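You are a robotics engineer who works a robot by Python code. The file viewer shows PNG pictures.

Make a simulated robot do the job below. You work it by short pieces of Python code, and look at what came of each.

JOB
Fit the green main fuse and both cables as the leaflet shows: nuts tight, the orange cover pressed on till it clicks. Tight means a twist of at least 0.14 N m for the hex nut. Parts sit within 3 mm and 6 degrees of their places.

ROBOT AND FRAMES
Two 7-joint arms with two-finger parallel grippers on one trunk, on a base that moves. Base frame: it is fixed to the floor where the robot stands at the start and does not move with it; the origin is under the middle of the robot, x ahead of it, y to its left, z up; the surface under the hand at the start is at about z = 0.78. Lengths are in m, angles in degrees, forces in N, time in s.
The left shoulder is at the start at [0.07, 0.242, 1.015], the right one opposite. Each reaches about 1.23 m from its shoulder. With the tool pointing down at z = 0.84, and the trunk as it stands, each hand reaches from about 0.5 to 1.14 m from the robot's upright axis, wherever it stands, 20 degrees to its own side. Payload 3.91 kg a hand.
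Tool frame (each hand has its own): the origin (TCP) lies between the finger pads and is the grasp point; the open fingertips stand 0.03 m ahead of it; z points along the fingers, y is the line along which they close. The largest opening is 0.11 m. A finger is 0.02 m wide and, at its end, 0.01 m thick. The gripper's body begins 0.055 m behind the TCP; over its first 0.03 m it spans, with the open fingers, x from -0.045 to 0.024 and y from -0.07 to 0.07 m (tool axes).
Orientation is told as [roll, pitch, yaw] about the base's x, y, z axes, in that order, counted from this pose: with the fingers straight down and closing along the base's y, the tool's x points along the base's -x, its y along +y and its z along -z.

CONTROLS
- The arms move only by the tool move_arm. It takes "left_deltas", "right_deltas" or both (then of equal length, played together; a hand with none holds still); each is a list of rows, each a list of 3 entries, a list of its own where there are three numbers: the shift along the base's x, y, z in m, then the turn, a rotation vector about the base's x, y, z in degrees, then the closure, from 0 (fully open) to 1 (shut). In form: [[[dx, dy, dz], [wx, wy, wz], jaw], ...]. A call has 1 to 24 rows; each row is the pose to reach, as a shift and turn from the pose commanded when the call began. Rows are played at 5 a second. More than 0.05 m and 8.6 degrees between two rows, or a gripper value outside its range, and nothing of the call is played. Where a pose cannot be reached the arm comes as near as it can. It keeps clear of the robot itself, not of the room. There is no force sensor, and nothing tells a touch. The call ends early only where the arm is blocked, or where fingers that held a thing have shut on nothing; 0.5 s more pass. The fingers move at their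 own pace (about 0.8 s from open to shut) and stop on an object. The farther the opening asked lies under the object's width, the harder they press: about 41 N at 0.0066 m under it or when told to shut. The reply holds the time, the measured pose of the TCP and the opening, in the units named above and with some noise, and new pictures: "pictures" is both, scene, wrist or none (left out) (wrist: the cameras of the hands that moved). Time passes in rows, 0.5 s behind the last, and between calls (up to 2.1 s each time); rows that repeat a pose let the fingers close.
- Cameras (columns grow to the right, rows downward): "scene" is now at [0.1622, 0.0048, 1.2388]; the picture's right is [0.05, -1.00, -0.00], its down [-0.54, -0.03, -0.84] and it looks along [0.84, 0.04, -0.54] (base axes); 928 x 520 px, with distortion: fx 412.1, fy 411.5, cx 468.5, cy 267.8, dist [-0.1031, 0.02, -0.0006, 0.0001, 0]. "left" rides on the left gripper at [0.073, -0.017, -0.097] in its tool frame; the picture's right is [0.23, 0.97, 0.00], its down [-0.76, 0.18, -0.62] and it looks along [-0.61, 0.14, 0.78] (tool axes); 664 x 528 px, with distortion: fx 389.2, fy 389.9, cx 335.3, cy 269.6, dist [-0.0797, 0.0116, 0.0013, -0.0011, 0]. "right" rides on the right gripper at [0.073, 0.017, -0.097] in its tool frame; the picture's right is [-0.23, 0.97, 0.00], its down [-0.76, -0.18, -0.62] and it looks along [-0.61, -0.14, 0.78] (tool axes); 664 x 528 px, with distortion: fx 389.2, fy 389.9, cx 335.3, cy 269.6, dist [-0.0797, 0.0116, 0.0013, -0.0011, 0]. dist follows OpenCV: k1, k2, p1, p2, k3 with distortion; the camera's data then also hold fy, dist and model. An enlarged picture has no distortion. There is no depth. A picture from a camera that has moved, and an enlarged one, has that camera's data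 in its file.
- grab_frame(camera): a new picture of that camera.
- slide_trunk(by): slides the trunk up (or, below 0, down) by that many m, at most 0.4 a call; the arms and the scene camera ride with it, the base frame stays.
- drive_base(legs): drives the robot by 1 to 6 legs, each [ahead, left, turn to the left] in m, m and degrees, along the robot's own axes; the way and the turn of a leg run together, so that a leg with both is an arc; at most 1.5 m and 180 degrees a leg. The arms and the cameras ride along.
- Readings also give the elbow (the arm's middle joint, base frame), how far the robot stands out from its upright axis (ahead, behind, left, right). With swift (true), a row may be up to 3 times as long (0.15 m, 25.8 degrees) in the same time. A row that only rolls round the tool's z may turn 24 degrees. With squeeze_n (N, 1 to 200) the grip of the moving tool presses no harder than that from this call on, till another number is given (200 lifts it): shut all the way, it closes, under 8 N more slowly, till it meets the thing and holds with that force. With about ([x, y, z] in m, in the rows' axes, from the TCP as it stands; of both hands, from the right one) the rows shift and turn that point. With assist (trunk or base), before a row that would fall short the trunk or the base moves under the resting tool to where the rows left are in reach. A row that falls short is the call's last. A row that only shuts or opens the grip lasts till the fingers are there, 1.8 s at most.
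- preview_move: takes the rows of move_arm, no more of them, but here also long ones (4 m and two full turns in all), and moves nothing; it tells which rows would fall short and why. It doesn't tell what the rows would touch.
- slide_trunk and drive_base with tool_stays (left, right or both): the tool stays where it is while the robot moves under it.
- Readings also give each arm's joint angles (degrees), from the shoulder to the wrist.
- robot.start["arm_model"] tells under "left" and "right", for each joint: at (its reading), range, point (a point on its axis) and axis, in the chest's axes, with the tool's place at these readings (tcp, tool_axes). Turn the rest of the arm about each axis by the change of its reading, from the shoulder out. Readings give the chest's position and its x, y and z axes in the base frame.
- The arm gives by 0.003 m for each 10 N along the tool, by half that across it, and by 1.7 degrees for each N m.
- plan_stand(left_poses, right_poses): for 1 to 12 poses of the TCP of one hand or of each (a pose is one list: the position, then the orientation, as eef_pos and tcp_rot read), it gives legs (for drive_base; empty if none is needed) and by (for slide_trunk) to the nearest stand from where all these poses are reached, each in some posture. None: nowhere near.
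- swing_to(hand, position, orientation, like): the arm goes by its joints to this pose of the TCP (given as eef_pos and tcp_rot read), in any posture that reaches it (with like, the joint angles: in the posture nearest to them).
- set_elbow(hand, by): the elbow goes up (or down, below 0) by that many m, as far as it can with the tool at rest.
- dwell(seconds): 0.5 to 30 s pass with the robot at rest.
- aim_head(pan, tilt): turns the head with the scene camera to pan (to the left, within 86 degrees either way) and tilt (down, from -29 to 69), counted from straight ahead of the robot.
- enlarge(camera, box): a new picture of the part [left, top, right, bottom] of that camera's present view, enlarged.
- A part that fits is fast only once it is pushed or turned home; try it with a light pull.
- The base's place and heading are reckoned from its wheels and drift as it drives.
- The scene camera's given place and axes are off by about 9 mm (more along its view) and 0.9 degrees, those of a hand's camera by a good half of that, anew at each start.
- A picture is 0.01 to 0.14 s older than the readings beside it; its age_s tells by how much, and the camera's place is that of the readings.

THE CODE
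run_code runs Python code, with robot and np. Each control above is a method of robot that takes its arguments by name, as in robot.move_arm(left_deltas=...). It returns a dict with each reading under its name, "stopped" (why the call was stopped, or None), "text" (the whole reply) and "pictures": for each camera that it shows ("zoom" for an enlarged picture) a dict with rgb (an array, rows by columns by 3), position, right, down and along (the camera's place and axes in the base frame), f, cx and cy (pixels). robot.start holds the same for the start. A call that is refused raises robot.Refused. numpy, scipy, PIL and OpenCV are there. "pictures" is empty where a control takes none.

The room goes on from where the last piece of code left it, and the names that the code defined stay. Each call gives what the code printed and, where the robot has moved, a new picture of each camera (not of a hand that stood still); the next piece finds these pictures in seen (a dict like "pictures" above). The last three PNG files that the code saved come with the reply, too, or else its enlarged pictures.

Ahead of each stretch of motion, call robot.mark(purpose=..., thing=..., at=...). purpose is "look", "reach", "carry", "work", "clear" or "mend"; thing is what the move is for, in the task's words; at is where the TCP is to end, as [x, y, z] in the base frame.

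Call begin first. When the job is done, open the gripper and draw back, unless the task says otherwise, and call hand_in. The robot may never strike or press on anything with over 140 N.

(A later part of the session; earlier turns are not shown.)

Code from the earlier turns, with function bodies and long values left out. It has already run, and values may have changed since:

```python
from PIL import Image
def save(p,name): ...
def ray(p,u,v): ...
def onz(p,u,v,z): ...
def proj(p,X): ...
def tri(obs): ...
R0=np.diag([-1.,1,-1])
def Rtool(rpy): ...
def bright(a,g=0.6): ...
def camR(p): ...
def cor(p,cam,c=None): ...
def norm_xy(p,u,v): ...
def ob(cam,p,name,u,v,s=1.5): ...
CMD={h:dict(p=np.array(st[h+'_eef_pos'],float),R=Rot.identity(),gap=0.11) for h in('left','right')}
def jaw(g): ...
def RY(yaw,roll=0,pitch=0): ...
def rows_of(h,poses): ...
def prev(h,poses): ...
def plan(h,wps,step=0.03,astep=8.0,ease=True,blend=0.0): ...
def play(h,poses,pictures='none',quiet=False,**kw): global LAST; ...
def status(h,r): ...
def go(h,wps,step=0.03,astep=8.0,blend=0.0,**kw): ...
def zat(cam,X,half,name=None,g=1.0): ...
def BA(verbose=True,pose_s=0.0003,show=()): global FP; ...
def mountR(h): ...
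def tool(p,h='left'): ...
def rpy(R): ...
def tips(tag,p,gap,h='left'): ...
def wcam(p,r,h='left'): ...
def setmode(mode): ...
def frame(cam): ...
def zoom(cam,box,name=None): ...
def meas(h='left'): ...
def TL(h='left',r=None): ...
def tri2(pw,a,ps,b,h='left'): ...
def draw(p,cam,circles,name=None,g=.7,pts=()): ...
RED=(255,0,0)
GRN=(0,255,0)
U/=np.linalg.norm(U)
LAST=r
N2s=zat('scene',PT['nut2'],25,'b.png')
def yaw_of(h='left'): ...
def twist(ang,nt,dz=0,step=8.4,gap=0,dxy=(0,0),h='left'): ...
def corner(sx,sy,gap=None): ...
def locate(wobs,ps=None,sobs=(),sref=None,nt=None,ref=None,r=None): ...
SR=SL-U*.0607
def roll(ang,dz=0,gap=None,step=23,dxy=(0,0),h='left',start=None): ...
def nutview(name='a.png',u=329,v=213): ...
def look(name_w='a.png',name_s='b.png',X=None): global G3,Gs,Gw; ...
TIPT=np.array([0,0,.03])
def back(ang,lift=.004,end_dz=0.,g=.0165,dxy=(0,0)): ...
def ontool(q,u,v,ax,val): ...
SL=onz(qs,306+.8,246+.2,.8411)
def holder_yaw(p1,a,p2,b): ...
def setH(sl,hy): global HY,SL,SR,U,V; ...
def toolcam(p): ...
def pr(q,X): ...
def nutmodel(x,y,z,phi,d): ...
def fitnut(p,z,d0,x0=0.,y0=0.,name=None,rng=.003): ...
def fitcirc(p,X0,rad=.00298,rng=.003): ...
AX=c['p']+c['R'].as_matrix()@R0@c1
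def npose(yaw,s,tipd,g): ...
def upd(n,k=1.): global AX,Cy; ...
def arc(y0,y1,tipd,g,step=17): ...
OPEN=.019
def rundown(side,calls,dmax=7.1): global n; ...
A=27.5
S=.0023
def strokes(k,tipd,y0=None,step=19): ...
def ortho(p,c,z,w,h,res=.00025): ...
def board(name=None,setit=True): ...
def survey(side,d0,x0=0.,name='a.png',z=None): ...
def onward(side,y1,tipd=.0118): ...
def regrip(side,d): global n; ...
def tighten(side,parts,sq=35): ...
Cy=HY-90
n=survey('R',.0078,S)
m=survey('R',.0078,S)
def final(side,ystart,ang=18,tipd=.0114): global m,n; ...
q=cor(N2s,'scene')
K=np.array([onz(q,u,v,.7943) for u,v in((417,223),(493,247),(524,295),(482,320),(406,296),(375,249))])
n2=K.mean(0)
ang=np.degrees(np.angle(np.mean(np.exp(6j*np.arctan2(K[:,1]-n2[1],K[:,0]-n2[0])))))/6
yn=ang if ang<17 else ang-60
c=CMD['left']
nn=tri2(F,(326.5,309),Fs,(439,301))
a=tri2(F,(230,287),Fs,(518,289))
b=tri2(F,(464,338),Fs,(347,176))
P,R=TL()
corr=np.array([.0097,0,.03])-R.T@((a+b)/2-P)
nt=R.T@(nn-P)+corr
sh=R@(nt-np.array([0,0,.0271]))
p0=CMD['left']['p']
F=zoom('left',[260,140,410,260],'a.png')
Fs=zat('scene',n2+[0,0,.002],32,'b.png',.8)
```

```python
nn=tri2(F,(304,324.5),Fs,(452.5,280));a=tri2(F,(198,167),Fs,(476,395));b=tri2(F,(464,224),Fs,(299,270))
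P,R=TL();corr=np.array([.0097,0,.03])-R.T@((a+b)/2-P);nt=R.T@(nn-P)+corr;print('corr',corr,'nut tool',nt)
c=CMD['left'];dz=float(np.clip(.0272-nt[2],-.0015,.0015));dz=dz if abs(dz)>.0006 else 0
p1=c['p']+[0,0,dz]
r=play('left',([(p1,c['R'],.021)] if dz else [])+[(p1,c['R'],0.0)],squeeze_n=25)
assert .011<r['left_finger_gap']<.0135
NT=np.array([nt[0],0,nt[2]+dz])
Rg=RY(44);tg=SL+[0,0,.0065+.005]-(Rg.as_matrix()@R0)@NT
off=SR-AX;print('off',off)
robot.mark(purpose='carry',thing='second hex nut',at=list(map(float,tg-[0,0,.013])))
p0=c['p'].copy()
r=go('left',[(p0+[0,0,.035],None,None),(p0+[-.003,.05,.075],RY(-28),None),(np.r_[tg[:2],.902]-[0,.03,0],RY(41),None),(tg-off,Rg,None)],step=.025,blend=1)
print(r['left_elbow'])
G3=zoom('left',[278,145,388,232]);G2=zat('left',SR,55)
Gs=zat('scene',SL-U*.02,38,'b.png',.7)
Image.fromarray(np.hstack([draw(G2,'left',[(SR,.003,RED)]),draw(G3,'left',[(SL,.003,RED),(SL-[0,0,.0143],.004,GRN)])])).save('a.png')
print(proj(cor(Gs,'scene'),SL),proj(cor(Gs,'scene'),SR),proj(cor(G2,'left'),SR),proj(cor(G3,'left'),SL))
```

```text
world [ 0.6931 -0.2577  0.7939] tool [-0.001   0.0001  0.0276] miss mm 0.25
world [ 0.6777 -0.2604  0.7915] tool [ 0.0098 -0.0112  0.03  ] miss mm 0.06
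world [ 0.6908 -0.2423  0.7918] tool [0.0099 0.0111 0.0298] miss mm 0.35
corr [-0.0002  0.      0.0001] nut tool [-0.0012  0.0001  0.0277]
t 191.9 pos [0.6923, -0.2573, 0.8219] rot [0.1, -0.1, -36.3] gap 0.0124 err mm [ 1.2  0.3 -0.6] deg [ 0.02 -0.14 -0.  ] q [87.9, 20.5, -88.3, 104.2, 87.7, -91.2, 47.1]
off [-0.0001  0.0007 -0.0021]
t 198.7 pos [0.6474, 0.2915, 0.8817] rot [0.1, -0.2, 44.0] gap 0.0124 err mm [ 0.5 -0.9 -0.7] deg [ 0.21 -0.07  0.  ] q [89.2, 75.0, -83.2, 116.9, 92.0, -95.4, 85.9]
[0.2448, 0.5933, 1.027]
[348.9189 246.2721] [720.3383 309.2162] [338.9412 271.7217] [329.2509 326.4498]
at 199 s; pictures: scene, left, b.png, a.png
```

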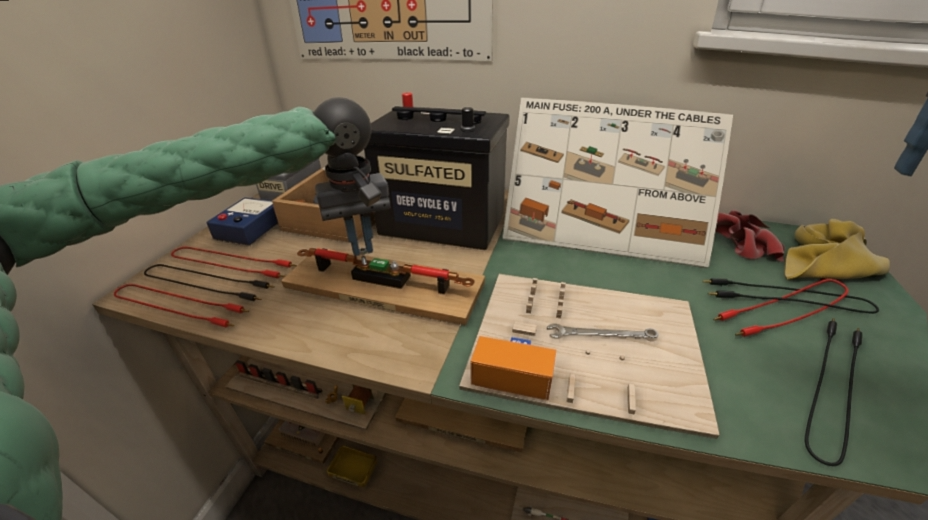

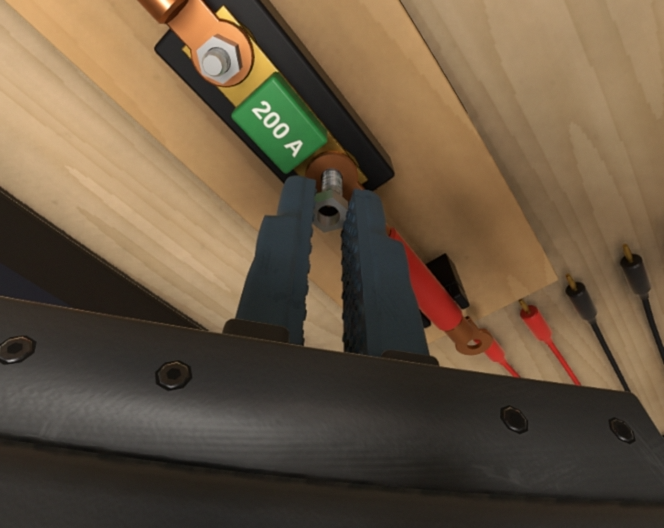

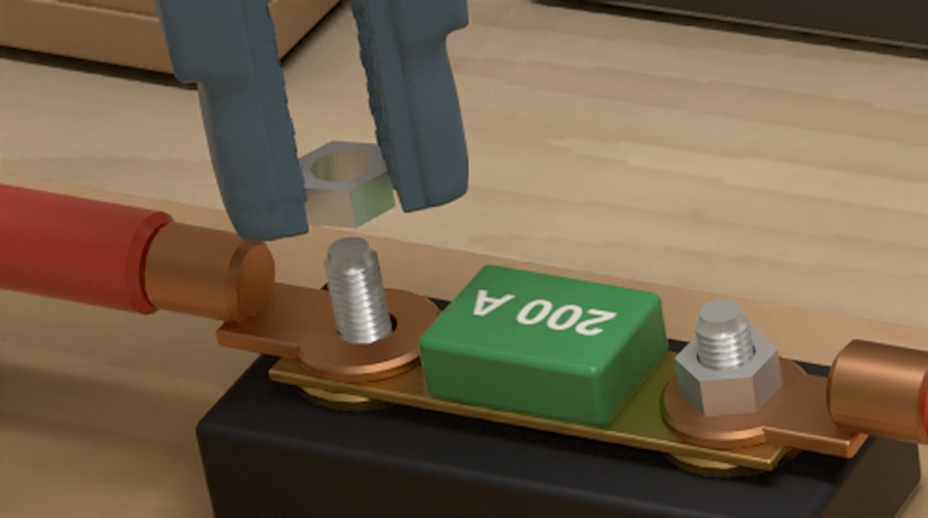

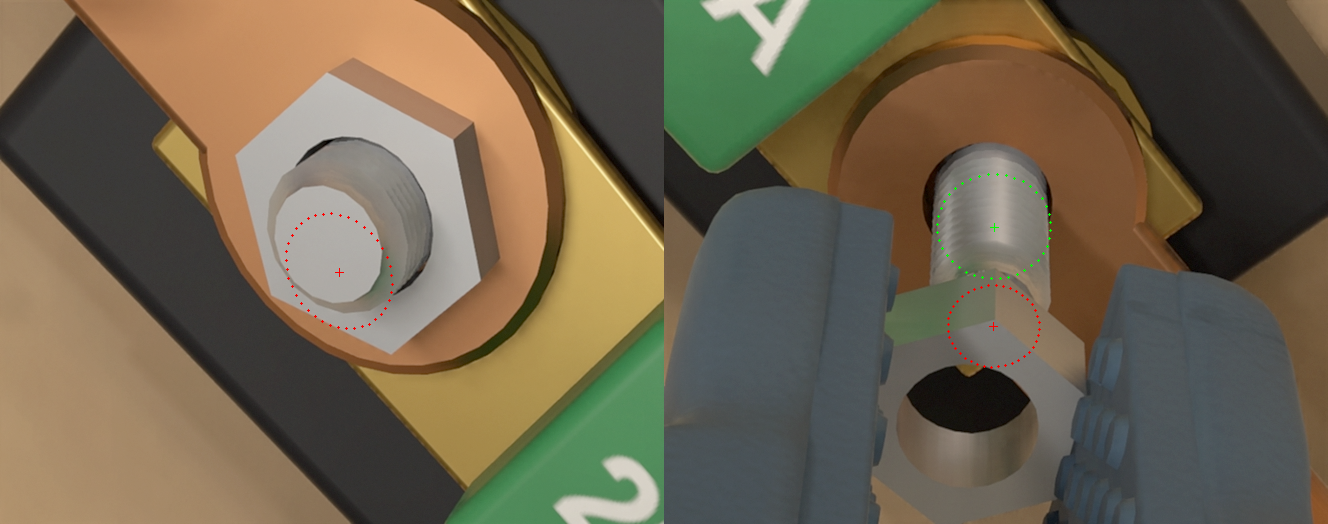

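```python
sr=tri2(G2,(327,244),Gs,(719.5,310));sl=tri2(G3,(326.5,304),Gs,(348,247));nn=tri2(G3,(303.5,426),Gs,(341,165.5));print(sl-nn,sr+U*.0607-nn)
Pt=locate([(G2,SR,327,244),(G3,SL,326.5,304)],Gs,[(corner(1,1),308,233),(corner(1,-1),404,212)],(SL,348,247),TIPT,SL)
o,dd=ray(toolcam(G3),303.5,426);NT=o+dd*(.0277-o[2])/dd[2];print('NT',NT,SL-(Pt+TL()[1]@NT))
d=np.mean([sl-nn,SL-(Pt+TL()[1]@NT)],0)
p0=CMD['left']['p'];Rc=CMD['left']['R'];sh=np.r_[d[:2]*.75,d[2]+.0065+.0015];print(sh)
r=play('left',[(p0+sh*[1,1,.5],Rc,0),(p0+sh,Rc,0),(p0+sh,Rc,0)])
def lookL():
    global G2,G3,Gs
    G3=zoom('left',[278,160,388,247]);G2=zat('left',SR,55)
    Gs=zat('scene',SL-U*.02,38,'b.png',.7)
    Image.fromarray(bright(np.hstack([G2['rgb'],G3['rgb']]),.7)).save('a.png')
    print(proj(cor(Gs,'scene'),SL),proj(cor(Gs,'scene'),SR),proj(cor(G2,'left'),SR),proj(cor(G3,'left'),SL))
lookL()
```

```text
world [0.6527 0.2325 0.8422] tool [ 0.0373 -0.0462  0.0393] miss mm 0.82
world [0.6464 0.2925 0.8421] tool [0.0001 0.0013 0.0396] miss mm 0.95
world [0.6482 0.2925 0.8555] tool [-0.0012  0.0001  0.0262] miss mm 0.66
[-0.0018 -0.     -0.0134] [-0.0017  0.0003 -0.0133]
true-reading mm [ 0.7  1.4 -0.2] true-cmd [ 1.1  0.5 -0.9] res [ 1.6 -0.9 -0.1  1.8 -1.6 -0.2 -1.   0.5]
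point-ref mm [ 0.44 -0.97 10.39] in tool [  0.33  -0.98 -10.39]
NT [-0.0019 -0.      0.0277] [-0.0018 -0.0004 -0.0127]
[-0.0014 -0.0001 -0.005 ]
t 199.3 pos [0.6454, 0.2937, 0.8774] rot [0.2, -0.2, 44.1] gap 0.0124 err mm [-0.2  1.4  0. ] deg [ 0.28 -0.    0.1 ] q [88.8, 75.2, -83.3, 117.1, 91.7, -94.9, 85.9]
[349.7772 246.8738] [721.1926 309.8369] [339.6724 271.4818] [282.6375 258.617 ]
at 199 s; pictures: scene, left, b.png, a.png
```

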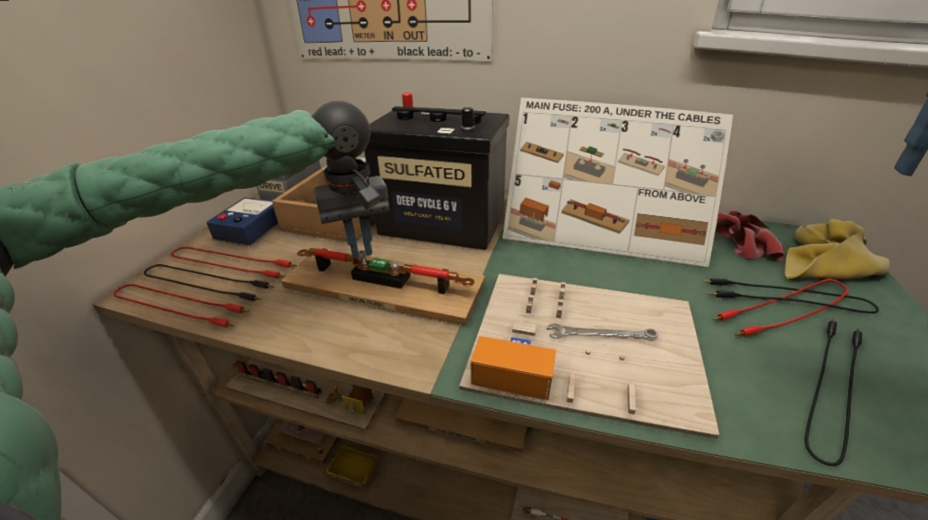

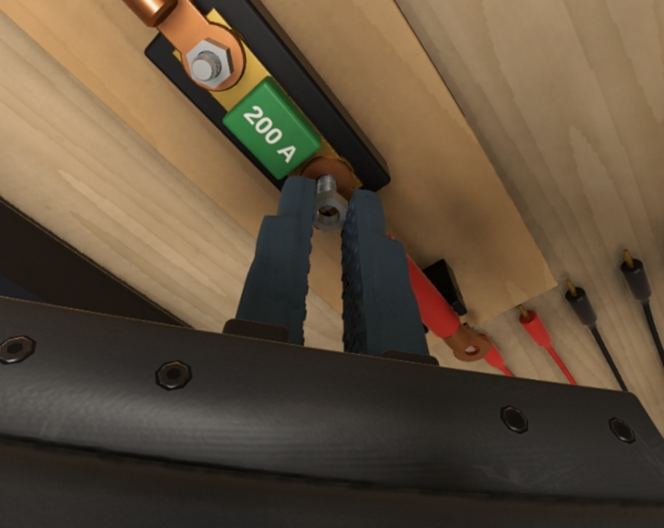

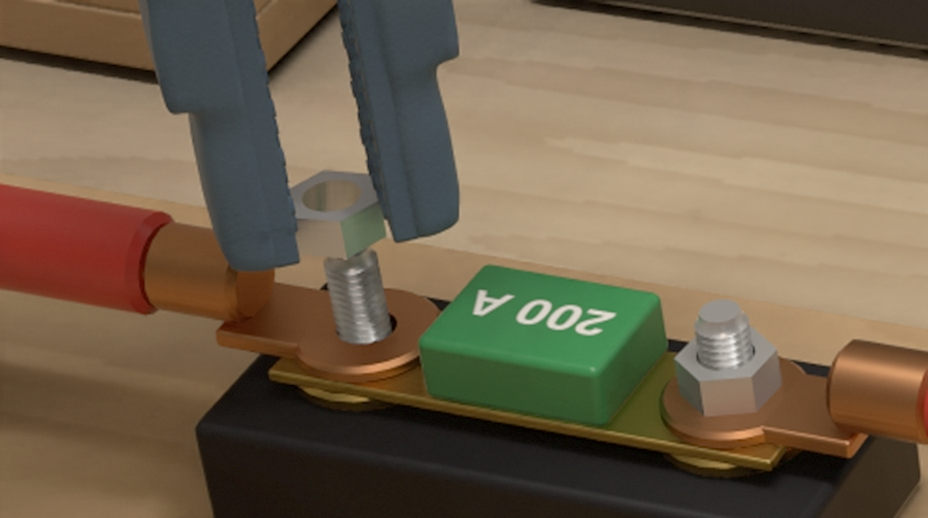

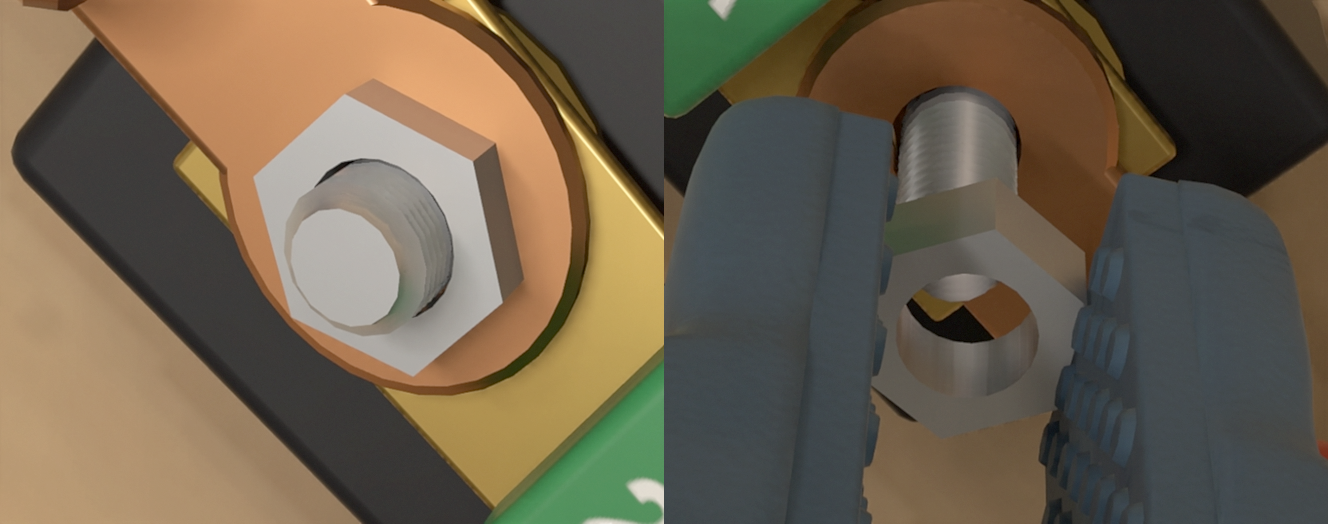

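```python
sl=tri2(G3,(292,260),Gs,(348,247));nn=tri2(G3,(303.5,335.5),Gs,(331,195.5));print(sl-nn)
Pt=locate([(G2,SR,344,268),(G3,SL,292,260)],Gs,[(corner(1,1),298,263),(corner(1,-1),394,242)],(SL,348,247),NT,SL)
d=np.mean([sl-nn,SL-(Pt+TL()[1]@NT)],0);print(d)
p0=CMD['left']['p'];Rc=CMD['left']['R'];xy=np.r_[d[:2]*.8,0]
r=play('left',[(p0+xy-[0,0,z],Rc,0) for z in(.0004,.0014,.003,.0048)])
lookL()
```

```text
world [0.6472 0.2941 0.8413] tool [-0.0015 -0.0011  0.0361] miss mm 0.31
world [0.6463 0.2945 0.851 ] tool [-0.0011 -0.0002  0.0264] miss mm 0.06
[ 0.0009 -0.0003 -0.0097]
true-reading mm [ 0.5 -0.1 -0.1] true-cmd [ 0.3  1.3 -0.1] res [ 1.3  0.3 -1.6 -1.8  0.1  0.6  0.5  1.3]
point-ref mm [-0.42  1.11  8.48] in tool [-0.5   1.12 -8.48]
[ 0.0007 -0.0007 -0.0091]
t 200.5 pos [0.6459, 0.2928, 0.8711] rot [0.2, -0.2, 44.1] gap 0.0124 err mm [-0.2  1.1 -1.5] deg [ 0.28 -0.    0.1 ] q [90.2, 75.2, -85.5, 117.0, 91.7, -94.1, 85.9]
[347.6543 246.8424] [721.9149 310.1487] [342.9472 273.1665] [295.7546 316.307 ]
at 200 s; pictures: scene, left, b.png, a.png
```

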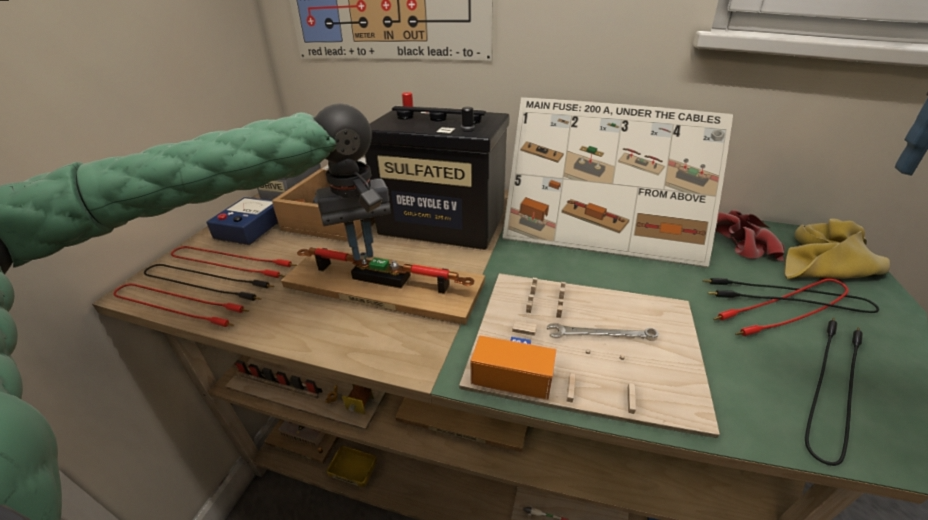

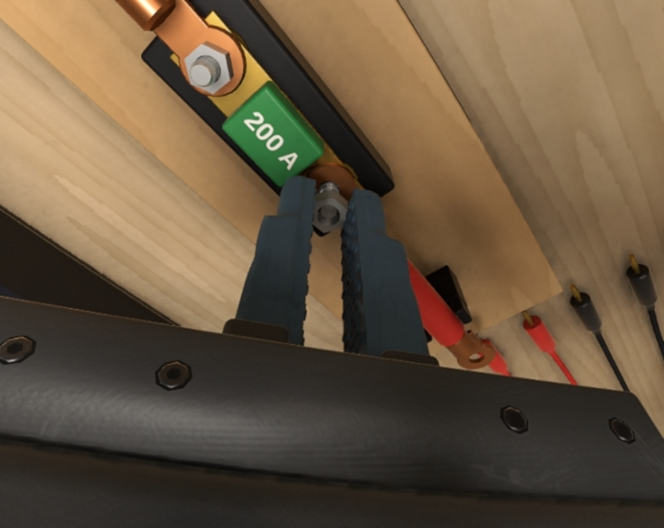

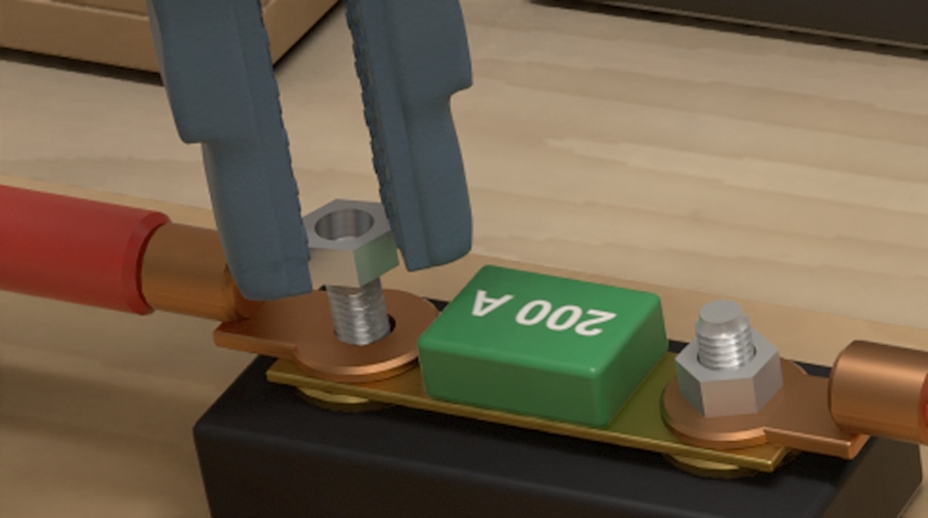

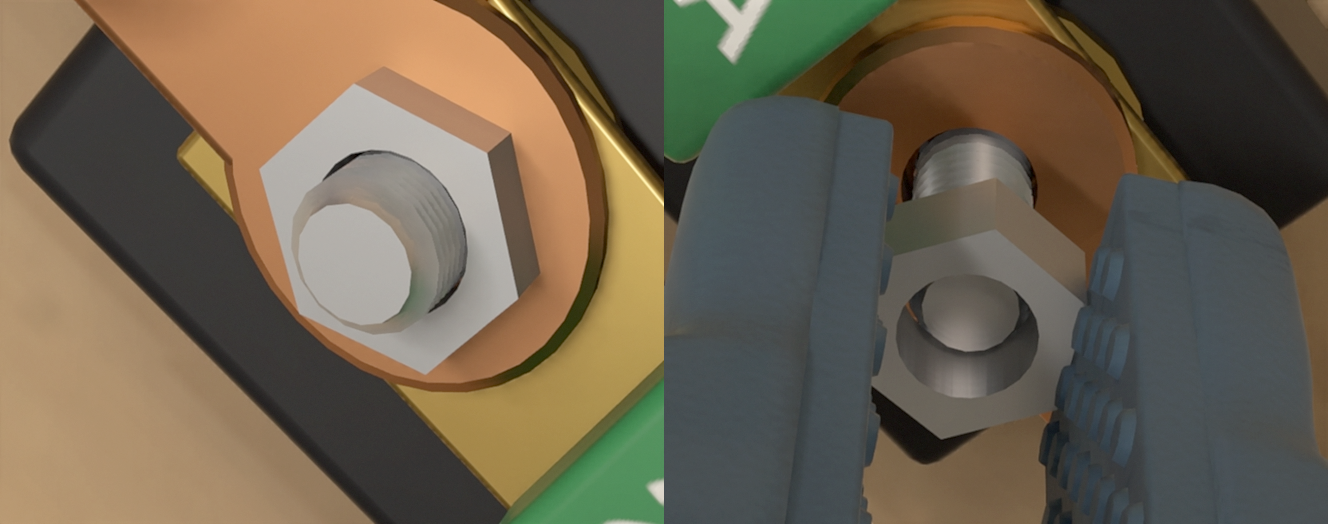

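```python
Pt=locate([(G2,SR,355,264),(G3,SL,306.5,309)],Gs,[(corner(1,1),312,292),(corner(1,-1),408,271)],(SL,346,247),NT,SL)
c=CMD['left'];AX=SL-(Pt-c['p']);print(AX)
dz=-((Pt+TL()[1]@NT)[2]-(SL[2]-.0012));print(dz)
tw=twist(76,NT,dz=-.002,step=13);e=tw[-1];e2=(e[0]+[0,0,dz+.002],e[1],0)
r=play('left',tw+[e2,(e2[0],e2[1],.0165),npose(120,0,.0043,.0165)])
CS=90;n=survey('L',.0014,0.)
```

```text
true-reading mm [ 0.7 -0.1  0.7] true-cmd [ 0.5  1.  -0.7] res [ 1.8  0.5 -0.  -1.6 -1.6  1.2 -0.9  1.6]
point-ref mm [0.31 0.15 3.06] in tool [-0.34 -0.1  -3.06]
[0.6472 0.293  0.8418]
-0.004256120874742919
t 202.8 pos [0.6479, 0.2939, 0.8663] rot [0.1, -0.1, 120.0] gap 0.0163 err mm [ 0.7  0.9 -1.2] deg [0.04 0.14 0.  ] q [90.0, 75.2, -85.9, 116.8, 91.6, -93.5, 161.6]
nut {'x': -0.66, 'y': -0.67, 'phi': -0.08, 'd': 1.34, 'score': 0.71}
stud in tool [-0.03 -0.79 24.64] tip z 0.8357 holder yaw 5.78 circ 0.62 world [0.6485 0.2943 0.8417]
at 203 s; pictures: scene, left, a.png
```

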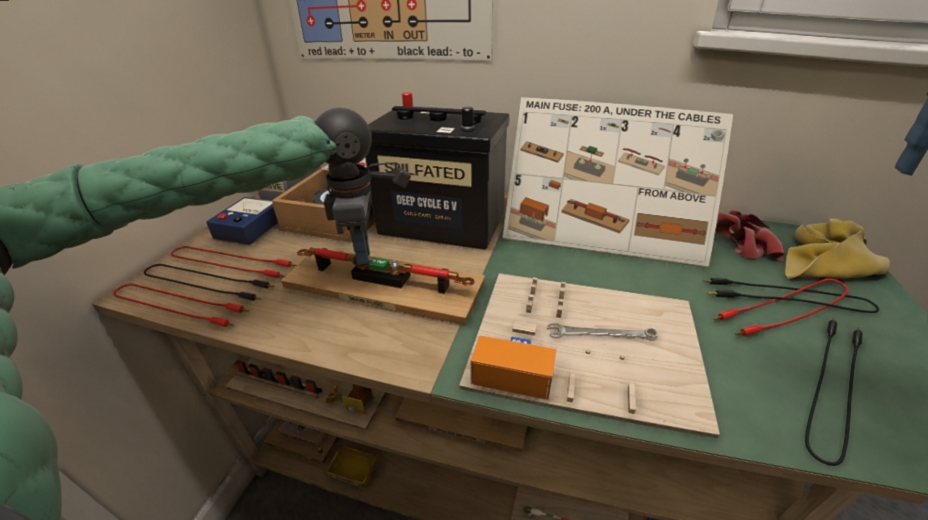

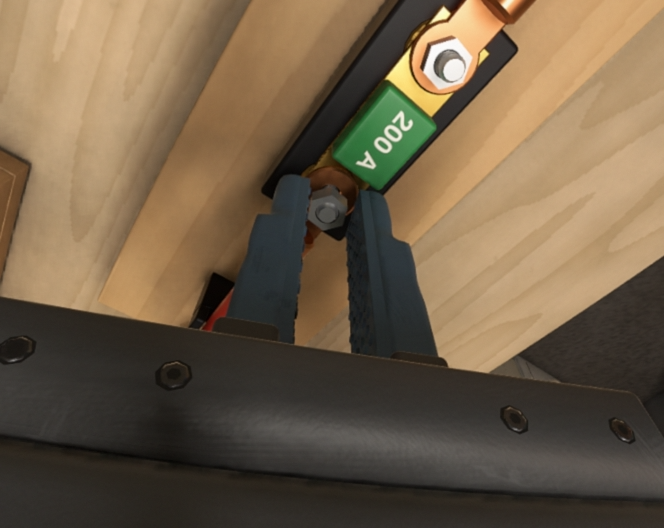

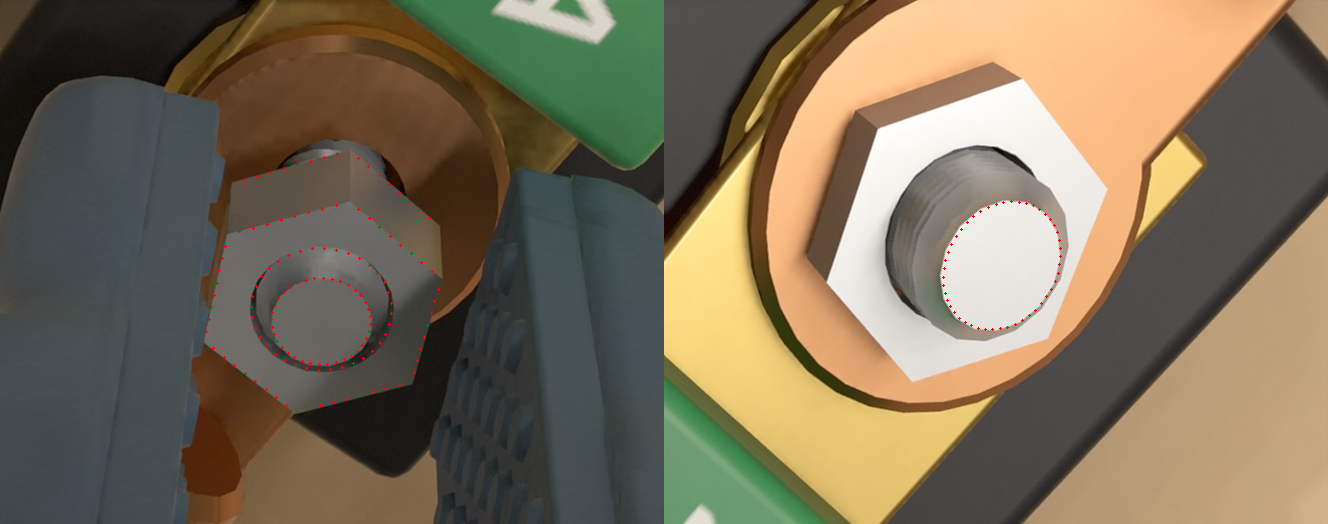

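```python
robot.mark(purpose='work',thing='second hex nut',at=list(map(float,SL+[0,0,.019])))
def longstroke(tipz,next_tipz):
    global n
    tz=SL[2]+n['c'][2]-.03
    if abs(tz-tipz)>.0005:
        upd(n,1.);e=npose(120,0,SL[2]-tipz,.0165);play('left',[e,e],quiet=True);n=survey('L',n['d']/1e3,0.)
        tz=SL[2]+n['c'][2]-.03
    ov=SL[2]-n['d']/1e3-tz;print('tip %.4f overlap %.4f'%(tz,ov))
    if tz<.8359 or ov<.0014: print('not in the window');return False
    c=CMD['left'];d0=n['d']
    r=play('left',[(c['p'].copy(),c['R'],0)]+roll(-240,dz=-.0008,gap=0,step=20),squeeze_n=20)
    if r['stopped']: return False
    upd(n,.7);bk=back(240,lift=.004,g=.0165)[:-1];e=npose(120,0,SL[2]-next_tipz,.0165)
    r=play('left',bk+[e],quiet=True)
    n=survey('L',d0/1e3+.0008,0.);board('b.png');return not r['stopped']
ok=longstroke(.8371,.8367)
```

```text
nut {'x': 0.21, 'y': 0.1, 'phi': -0.36, 'd': 1.32, 'score': 0.7}
stud in tool [ 0.8  -0.03 24.98] tip z 0.8361 holder yaw 5.82 circ 0.63 world [0.6485 0.2937 0.8424]
tip 0.8361 overlap 0.0037
t 206.8 pos [0.648, 0.2936, 0.8713] rot [0.1, -0.1, -120.0] gap 0.0072 err mm [0.1 0.2 3.2] deg [-0.14 -0.04  0.  ] q [88.5, 75.2, -84.0, 116.7, 91.5, -93.8, -78.7]
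nut {'x': 1.5, 'y': -1.76, 'phi': -19.85, 'd': 1.6, 'score': 0.62}
stud in tool [ 0.17 -1.52 27.93] tip z 0.8390 holder yaw 6.00 circ 0.56 world [0.6491 0.2947 0.8434]
board yaw 5.50 SL [0.6493 0.2945 0.8411] match [0.99, 0.98]
at 210 s; pictures: scene, left, a.png, b.png
```

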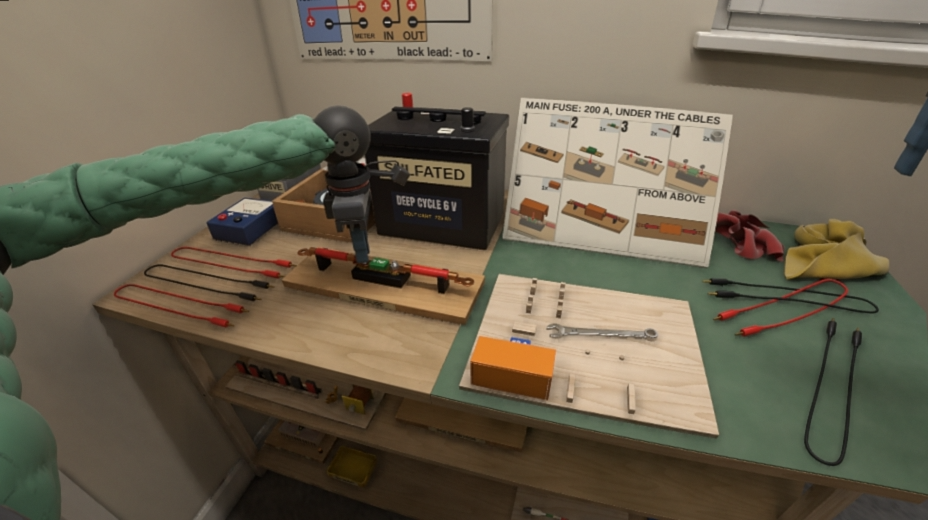

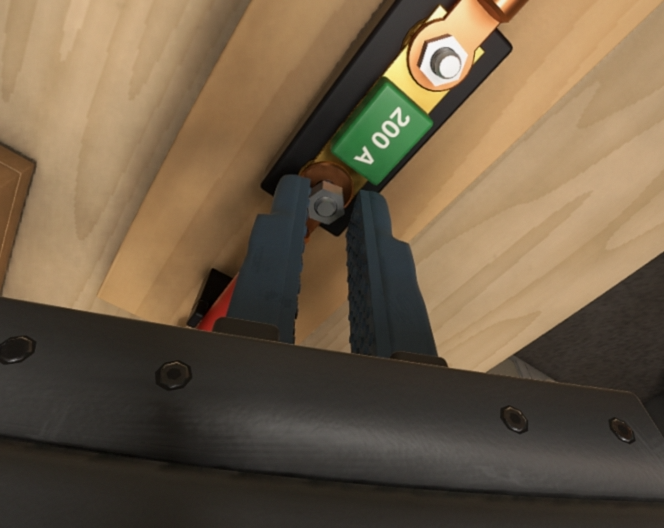

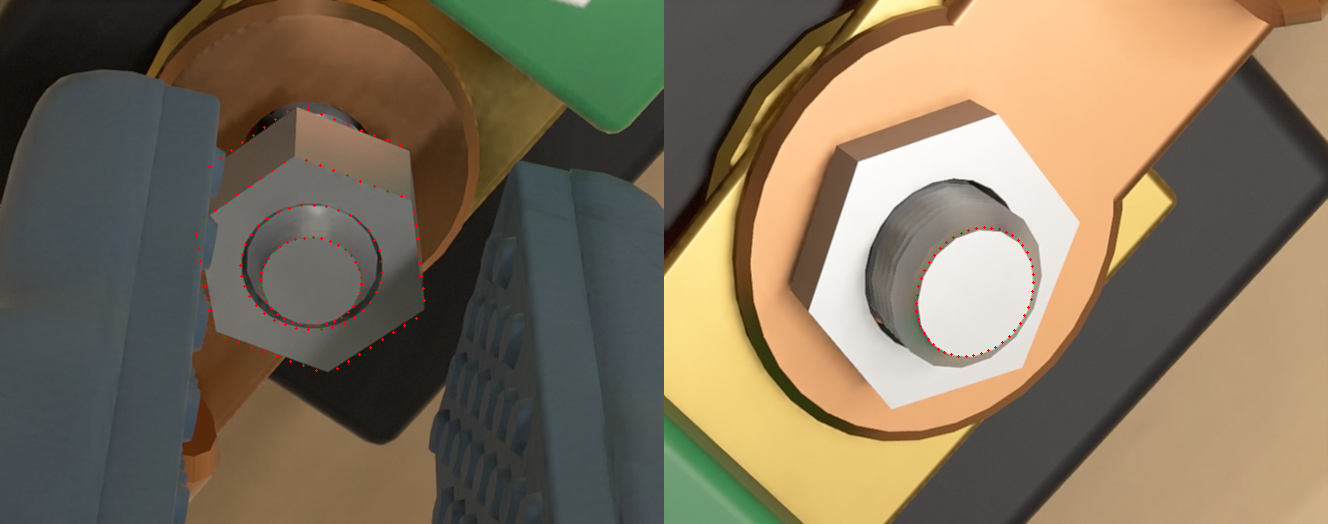

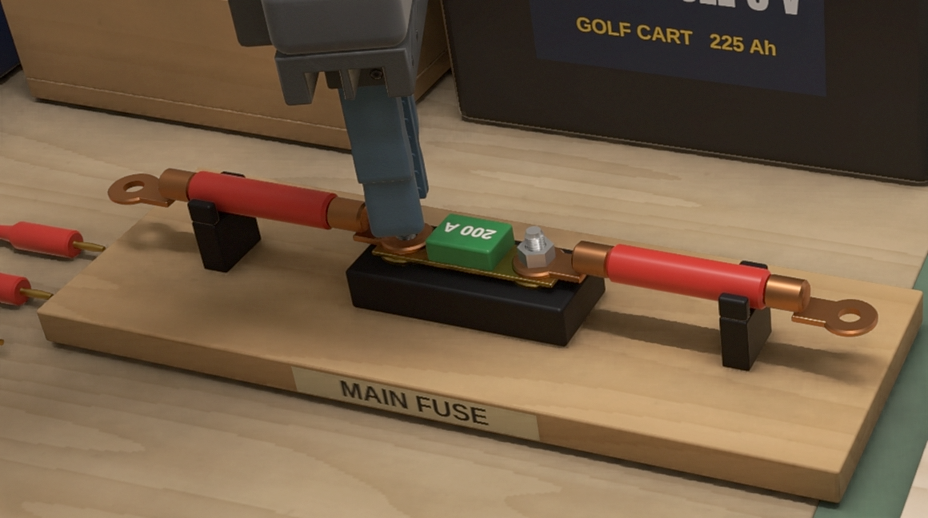

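```python
upd(n,1.);AX[2]+=.0005
robot.mark(purpose='work',thing='second hex nut',at=list(map(float,npose(Cy,S,.011,0)[0])))
r=play('left',[npose(Cy+A,S,.003,OPEN),npose(Cy+A,S,.0062,OPEN)])
n=survey('L',.0016,S)
def rundown(side,calls,dmax=7.1):
    global n
    for i in range(calls):
        if n['d']>dmax: print('near the seat');break
        upd(n,.5)
        k=int(np.clip(np.ceil((dmax+.05-n['d'])/.2),1,3));tipd=min(n['d']/1e3+.0048,.0112);d0=n['d']
        r=play('left',strokes(k,tipd),squeeze_n=25,quiet=True)
        if r['stopped']: break
        n=survey(side,(d0+.2*k)/1e3,S)
        if n['score']<.4 or n['sc']<.25 or abs(n['c'][0]-S)>.002 or abs(n['c'][1])>.002 or n['d']-d0<.07*k: print('check');break
    print('t',LAST['clock'],LAST['left_elbow'])
if abs(n['c'][0]-S)<.0016 and abs(n['c'][1])<.0016: rundown('L',4)
board('b.png')
```

```text
t 211.0 pos [0.6476, 0.2977, 0.8654] rot [0.2, 0.0, 123.5] gap 0.019 err mm [-0.7  1.2  0.4] deg [-0.11  0.17  0.  ] q [89.9, 75.4, -85.9, 116.6, 91.6, -93.4, 164.6]
nut {'x': 2.57, 'y': 0.31, 'phi': -18.46, 'd': 1.57, 'score': 0.68}
stud in tool [ 2.69  0.29 23.59] tip z 0.8347 holder yaw 5.49 circ 0.63 world [0.6488 0.2953 0.8418]
nut {'x': 3.08, 'y': 0.16, 'phi': 23.67, 'd': 2.26, 'score': 0.63}
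stud in tool [ 3.06  0.16 23.67] tip z 0.8348 holder yaw 5.59 circ 0.66 world [0.6494 0.295  0.8414]
nut {'x': 1.99, 'y': -0.31, 'phi': -5.57, 'd': 2.56, 'score': 0.52}
stud in tool [ 3.38 -0.6  20.55] tip z 0.8316 holder yaw 5.76 circ 0.70 world [0.6499 0.294  0.842 ]
nut {'x': 1.89, 'y': -0.81, 'phi': -9.78, 'd': 3.55, 'score': 0.66}
stud in tool [ 2.28 -0.88 21.97] tip z 0.8331 holder yaw 5.91 circ 0.63 world [0.6496 0.2939 0.8425]
nut {'x': 2.0, 'y': -0.65, 'phi': -5.1, 'd': 4.12, 'score': 0.63}
stud in tool [ 1.98 -0.64 21.69] tip z 0.8328 holder yaw 5.93 circ 0.64 world [0.6498 0.2939 0.8423]
t 243.6 [0.241, 0.5957, 1.0297]
board yaw 5.27 SL [0.6502 0.295  0.8411] match [0.99, 0.98]
at 244 s; pictures: scene, left, a.png, b.png
```

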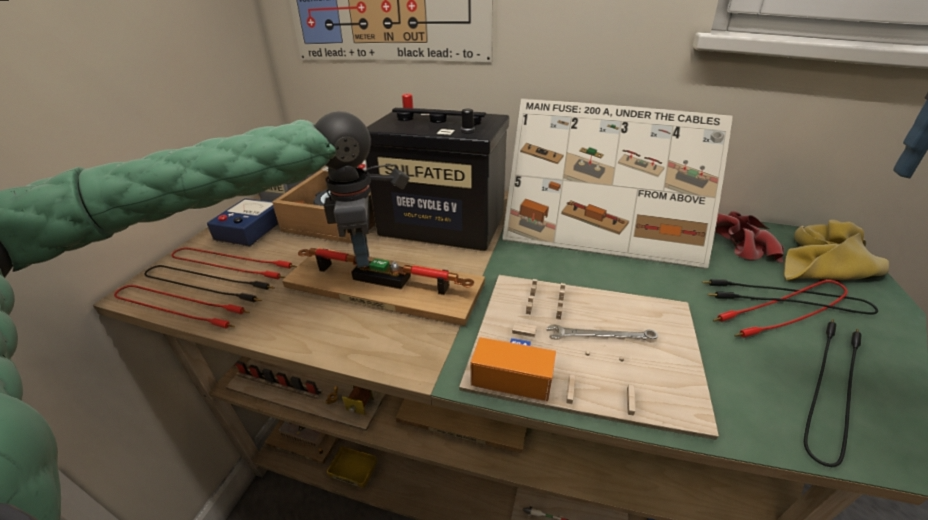

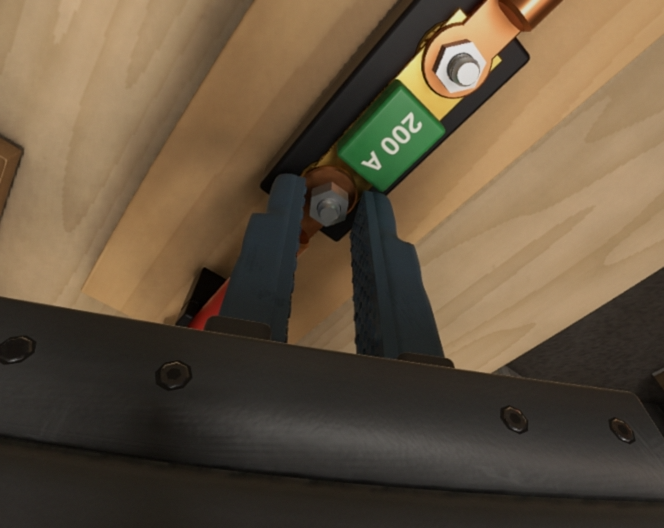

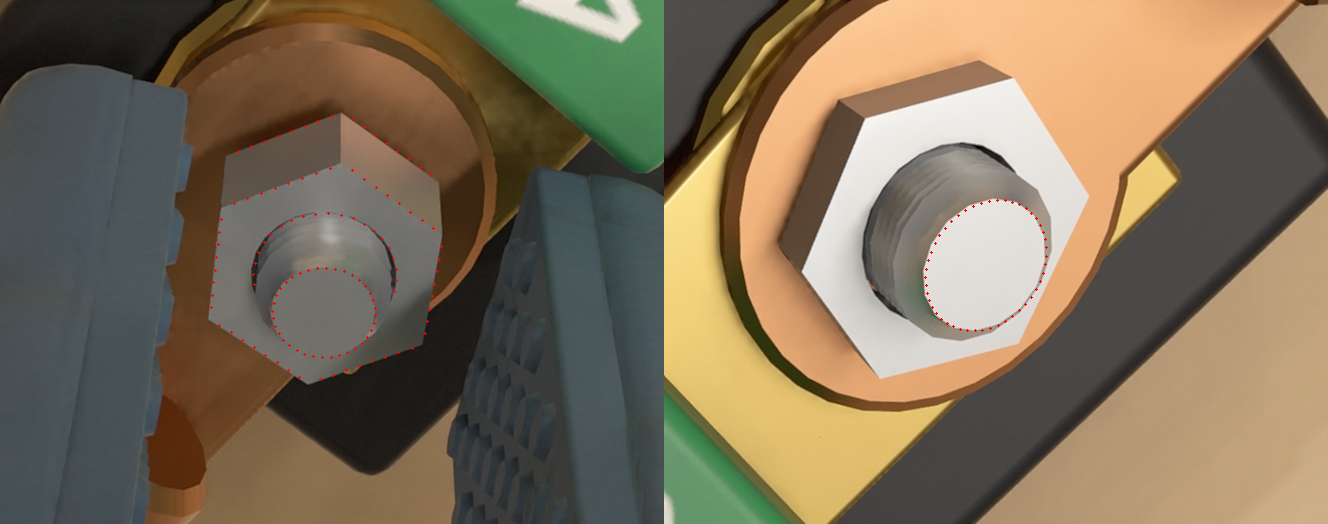

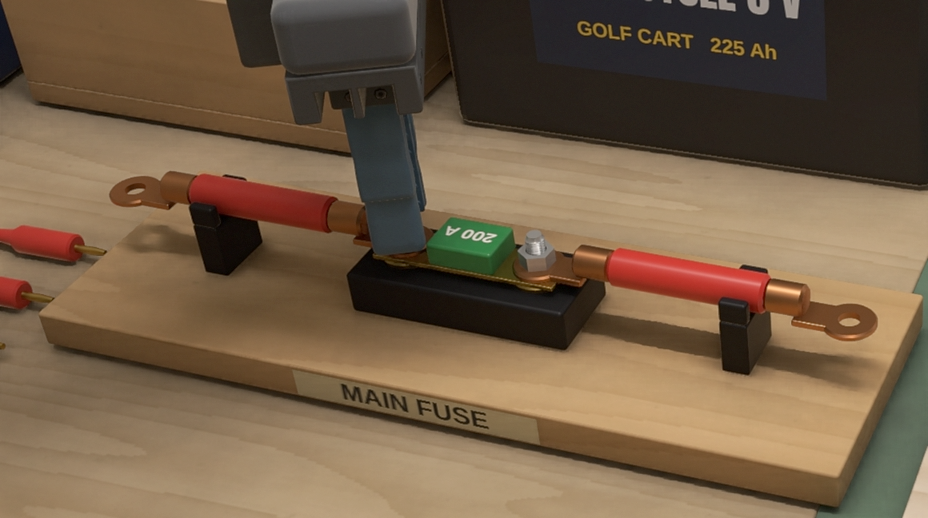

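```python
rundown('L',7,dmax=7.25)
board('b.png')
```

```text
nut {'x': 3.2, 'y': 0.32, 'phi': -7.26, 'd': 4.71, 'score': 0.67}
stud in tool [ 3.32  0.29 20.88] tip z 0.8320 holder yaw 5.37 circ 0.63 world [0.6512 0.2954 0.8415]
nut {'x': 1.77, 'y': 0.12, 'phi': -4.6, 'd': 5.2, 'score': 0.67}
stud in tool [ 1.77  0.12 20.49] tip z 0.8316 holder yaw 5.72 circ 0.64 world [0.6514 0.2948 0.8416]
nut {'x': 1.19, 'y': -0.77, 'phi': -6.99, 'd': 6.0, 'score': 0.67}
stud in tool [ 1.17 -0.77 20.03] tip z 0.8311 holder yaw 5.55 circ 0.63 world [0.6504 0.2953 0.8418]
nut {'x': 2.55, 'y': -0.6, 'phi': -5.67, 'd': 6.56, 'score': 0.63}
stud in tool [ 2.6  -0.61 19.13] tip z 0.8302 holder yaw 5.33 circ 0.64 world [0.6515 0.2948 0.8411]
nut {'x': 3.53, 'y': -1.19, 'phi': -9.09, 'd': 6.91, 'score': 0.62}
stud in tool [ 2.87 -1.06 19.92] tip z 0.8310 holder yaw 5.25 circ 0.62 world [0.6504 0.2946 0.8406]
nut {'x': 1.18, 'y': -0.37, 'phi': -5.07, 'd': 7.41, 'score': 0.6}
stud in tool [ 1.5  -0.43 18.29] tip z 0.8294 holder yaw 5.32 circ 0.63 world [0.6508 0.2951 0.8424]
near the seat
t 290.2 [0.2373, 0.5943, 1.0277]
board yaw 4.92 SL [0.6515 0.2957 0.8411] match [0.99, 0.98]
at 290 s; pictures: scene, a.png, b.png
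```

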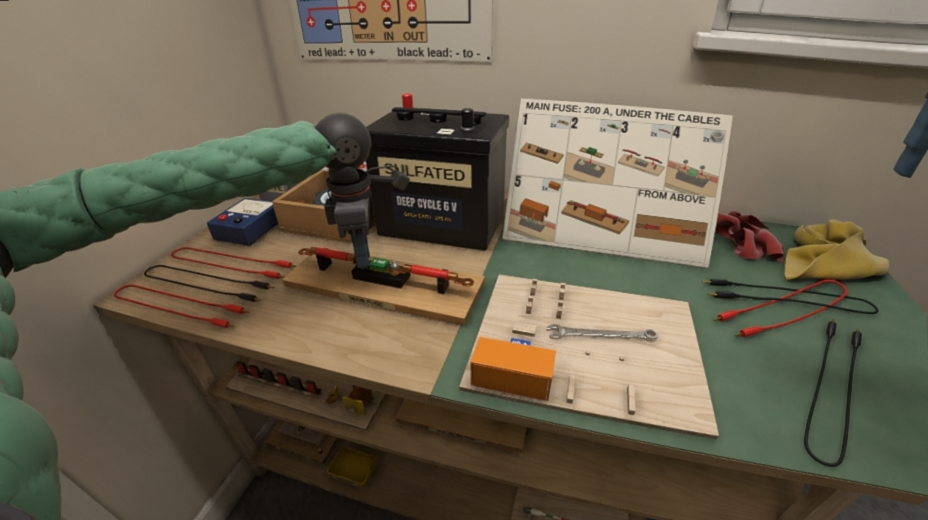

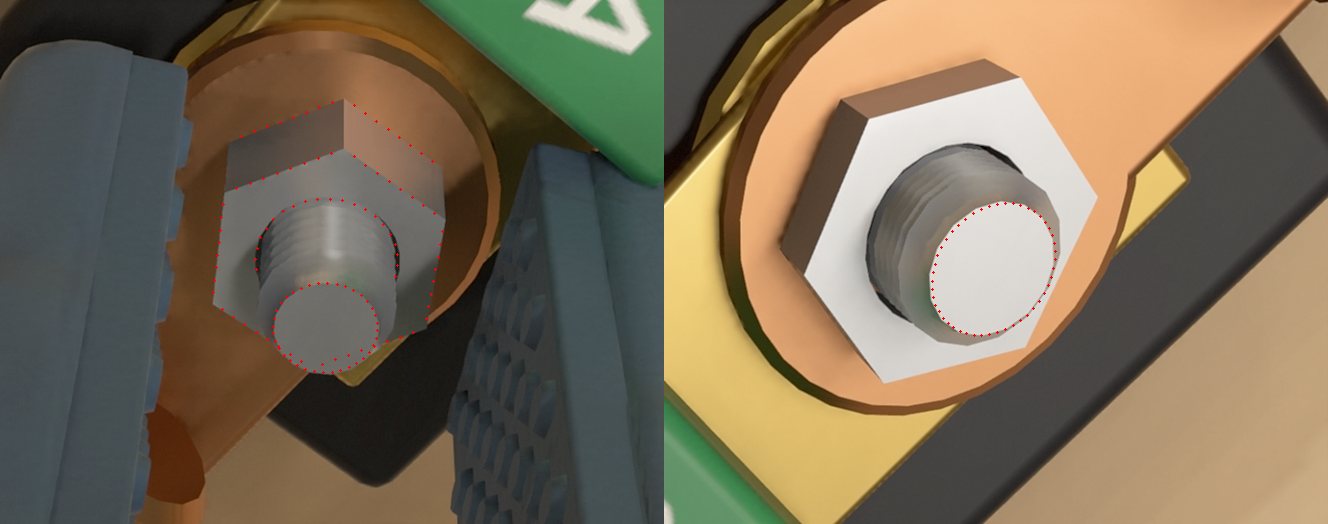

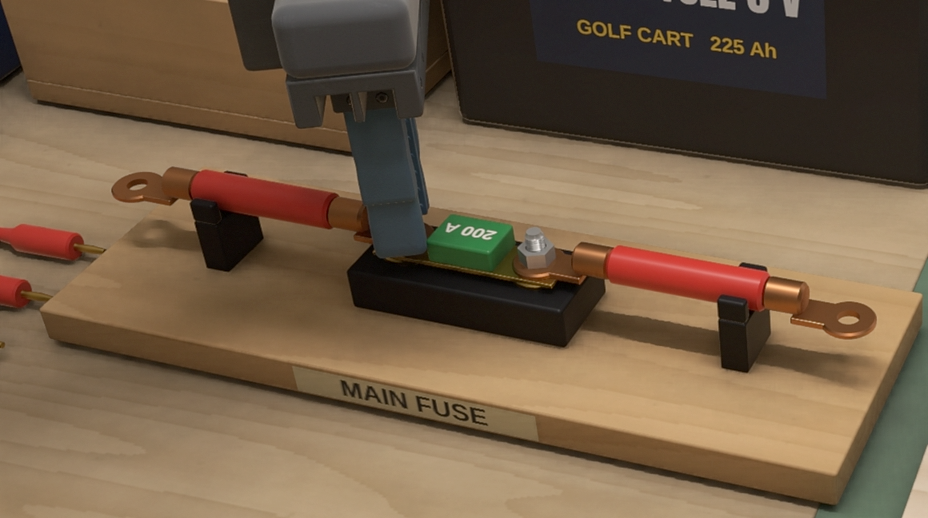

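```python
TIPD=.0113
def tighten(side,parts,sq=200):
    b0=board();c=CMD['left'];ys=np.linspace(yaw_of(),Cy-A,parts+1);ph0=min(n['phi'],0)
    for i in range(parts):
        rows=([(c['p'].copy(),c['R'],0)] if i==0 else [])+arc(ys[i],ys[i+1],TIPD,0,10)
        r=play('left',rows,squeeze_n=sq,quiet=True);print('yaw',r['left_tcp_rot'][2],'cmd %.1f'%ys[i+1],'gap',r['left_finger_gap'])
        m=survey(side,n['d']/1e3+.0001,S);b=board();print('  nut angle',round(r['left_tcp_rot'][2]-m['hy']-m['phi'],1))
        if r['stopped'] or abs(b-b0)>1 or (m['phi']<ph0-3 and m['phi']<-6) or m['phi']<-11: print('resistance');return m
        ph0=m['phi']
    return None
upd(n,.6)
for it in range(3):
    m=tighten('L',3)
    if m: break
    regrip('L',.0076)
```

```text
board yaw 4.92 SL [0.6515 0.2957 0.8411] match [0.99, 0.98]
yaw 104.9 cmd 104.4 gap 0.0117
nut {'x': 1.23, 'y': -0.17, 'phi': -1.45, 'd': 7.5, 'score': 0.52}
stud in tool [ 1.8  -0.29 17.76] tip z 0.8289 holder yaw 3.91 circ 0.55 world [0.6506 0.2956 0.8419]
board yaw 4.92 SL [0.6515 0.2956 0.8411] match [0.99, 0.98]
  nut angle 102.4
yaw 86.8 cmd 86.1 gap 0.0123
nut {'x': 1.54, 'y': -0.29, 'phi': -4.31, 'd': 7.56, 'score': 0.53}
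stud in tool [ 2.11 -0.4  17.76] tip z 0.8289 holder yaw 4.21 circ 0.54 world [0.6518 0.295  0.8423]
board yaw 4.68 SL [0.6522 0.2956 0.8411] match [0.99, 0.98]
  nut angle 86.9
yaw 68.3 cmd 67.8 gap 0.0133
nut {'x': 2.02, 'y': -0.22, 'phi': -22.94, 'd': 7.51, 'score': 0.57}
stud in tool [ 2.62 -0.34 17.71] tip z 0.8288 holder yaw 3.93 circ 0.59 world [0.6519 0.2943 0.8412]
board yaw 4.68 SL [0.6521 0.2959 0.8411] match [0.99, 0.98]
  nut angle 87.3
resistance
at 293 s; pictures: scene, left, a.png
```

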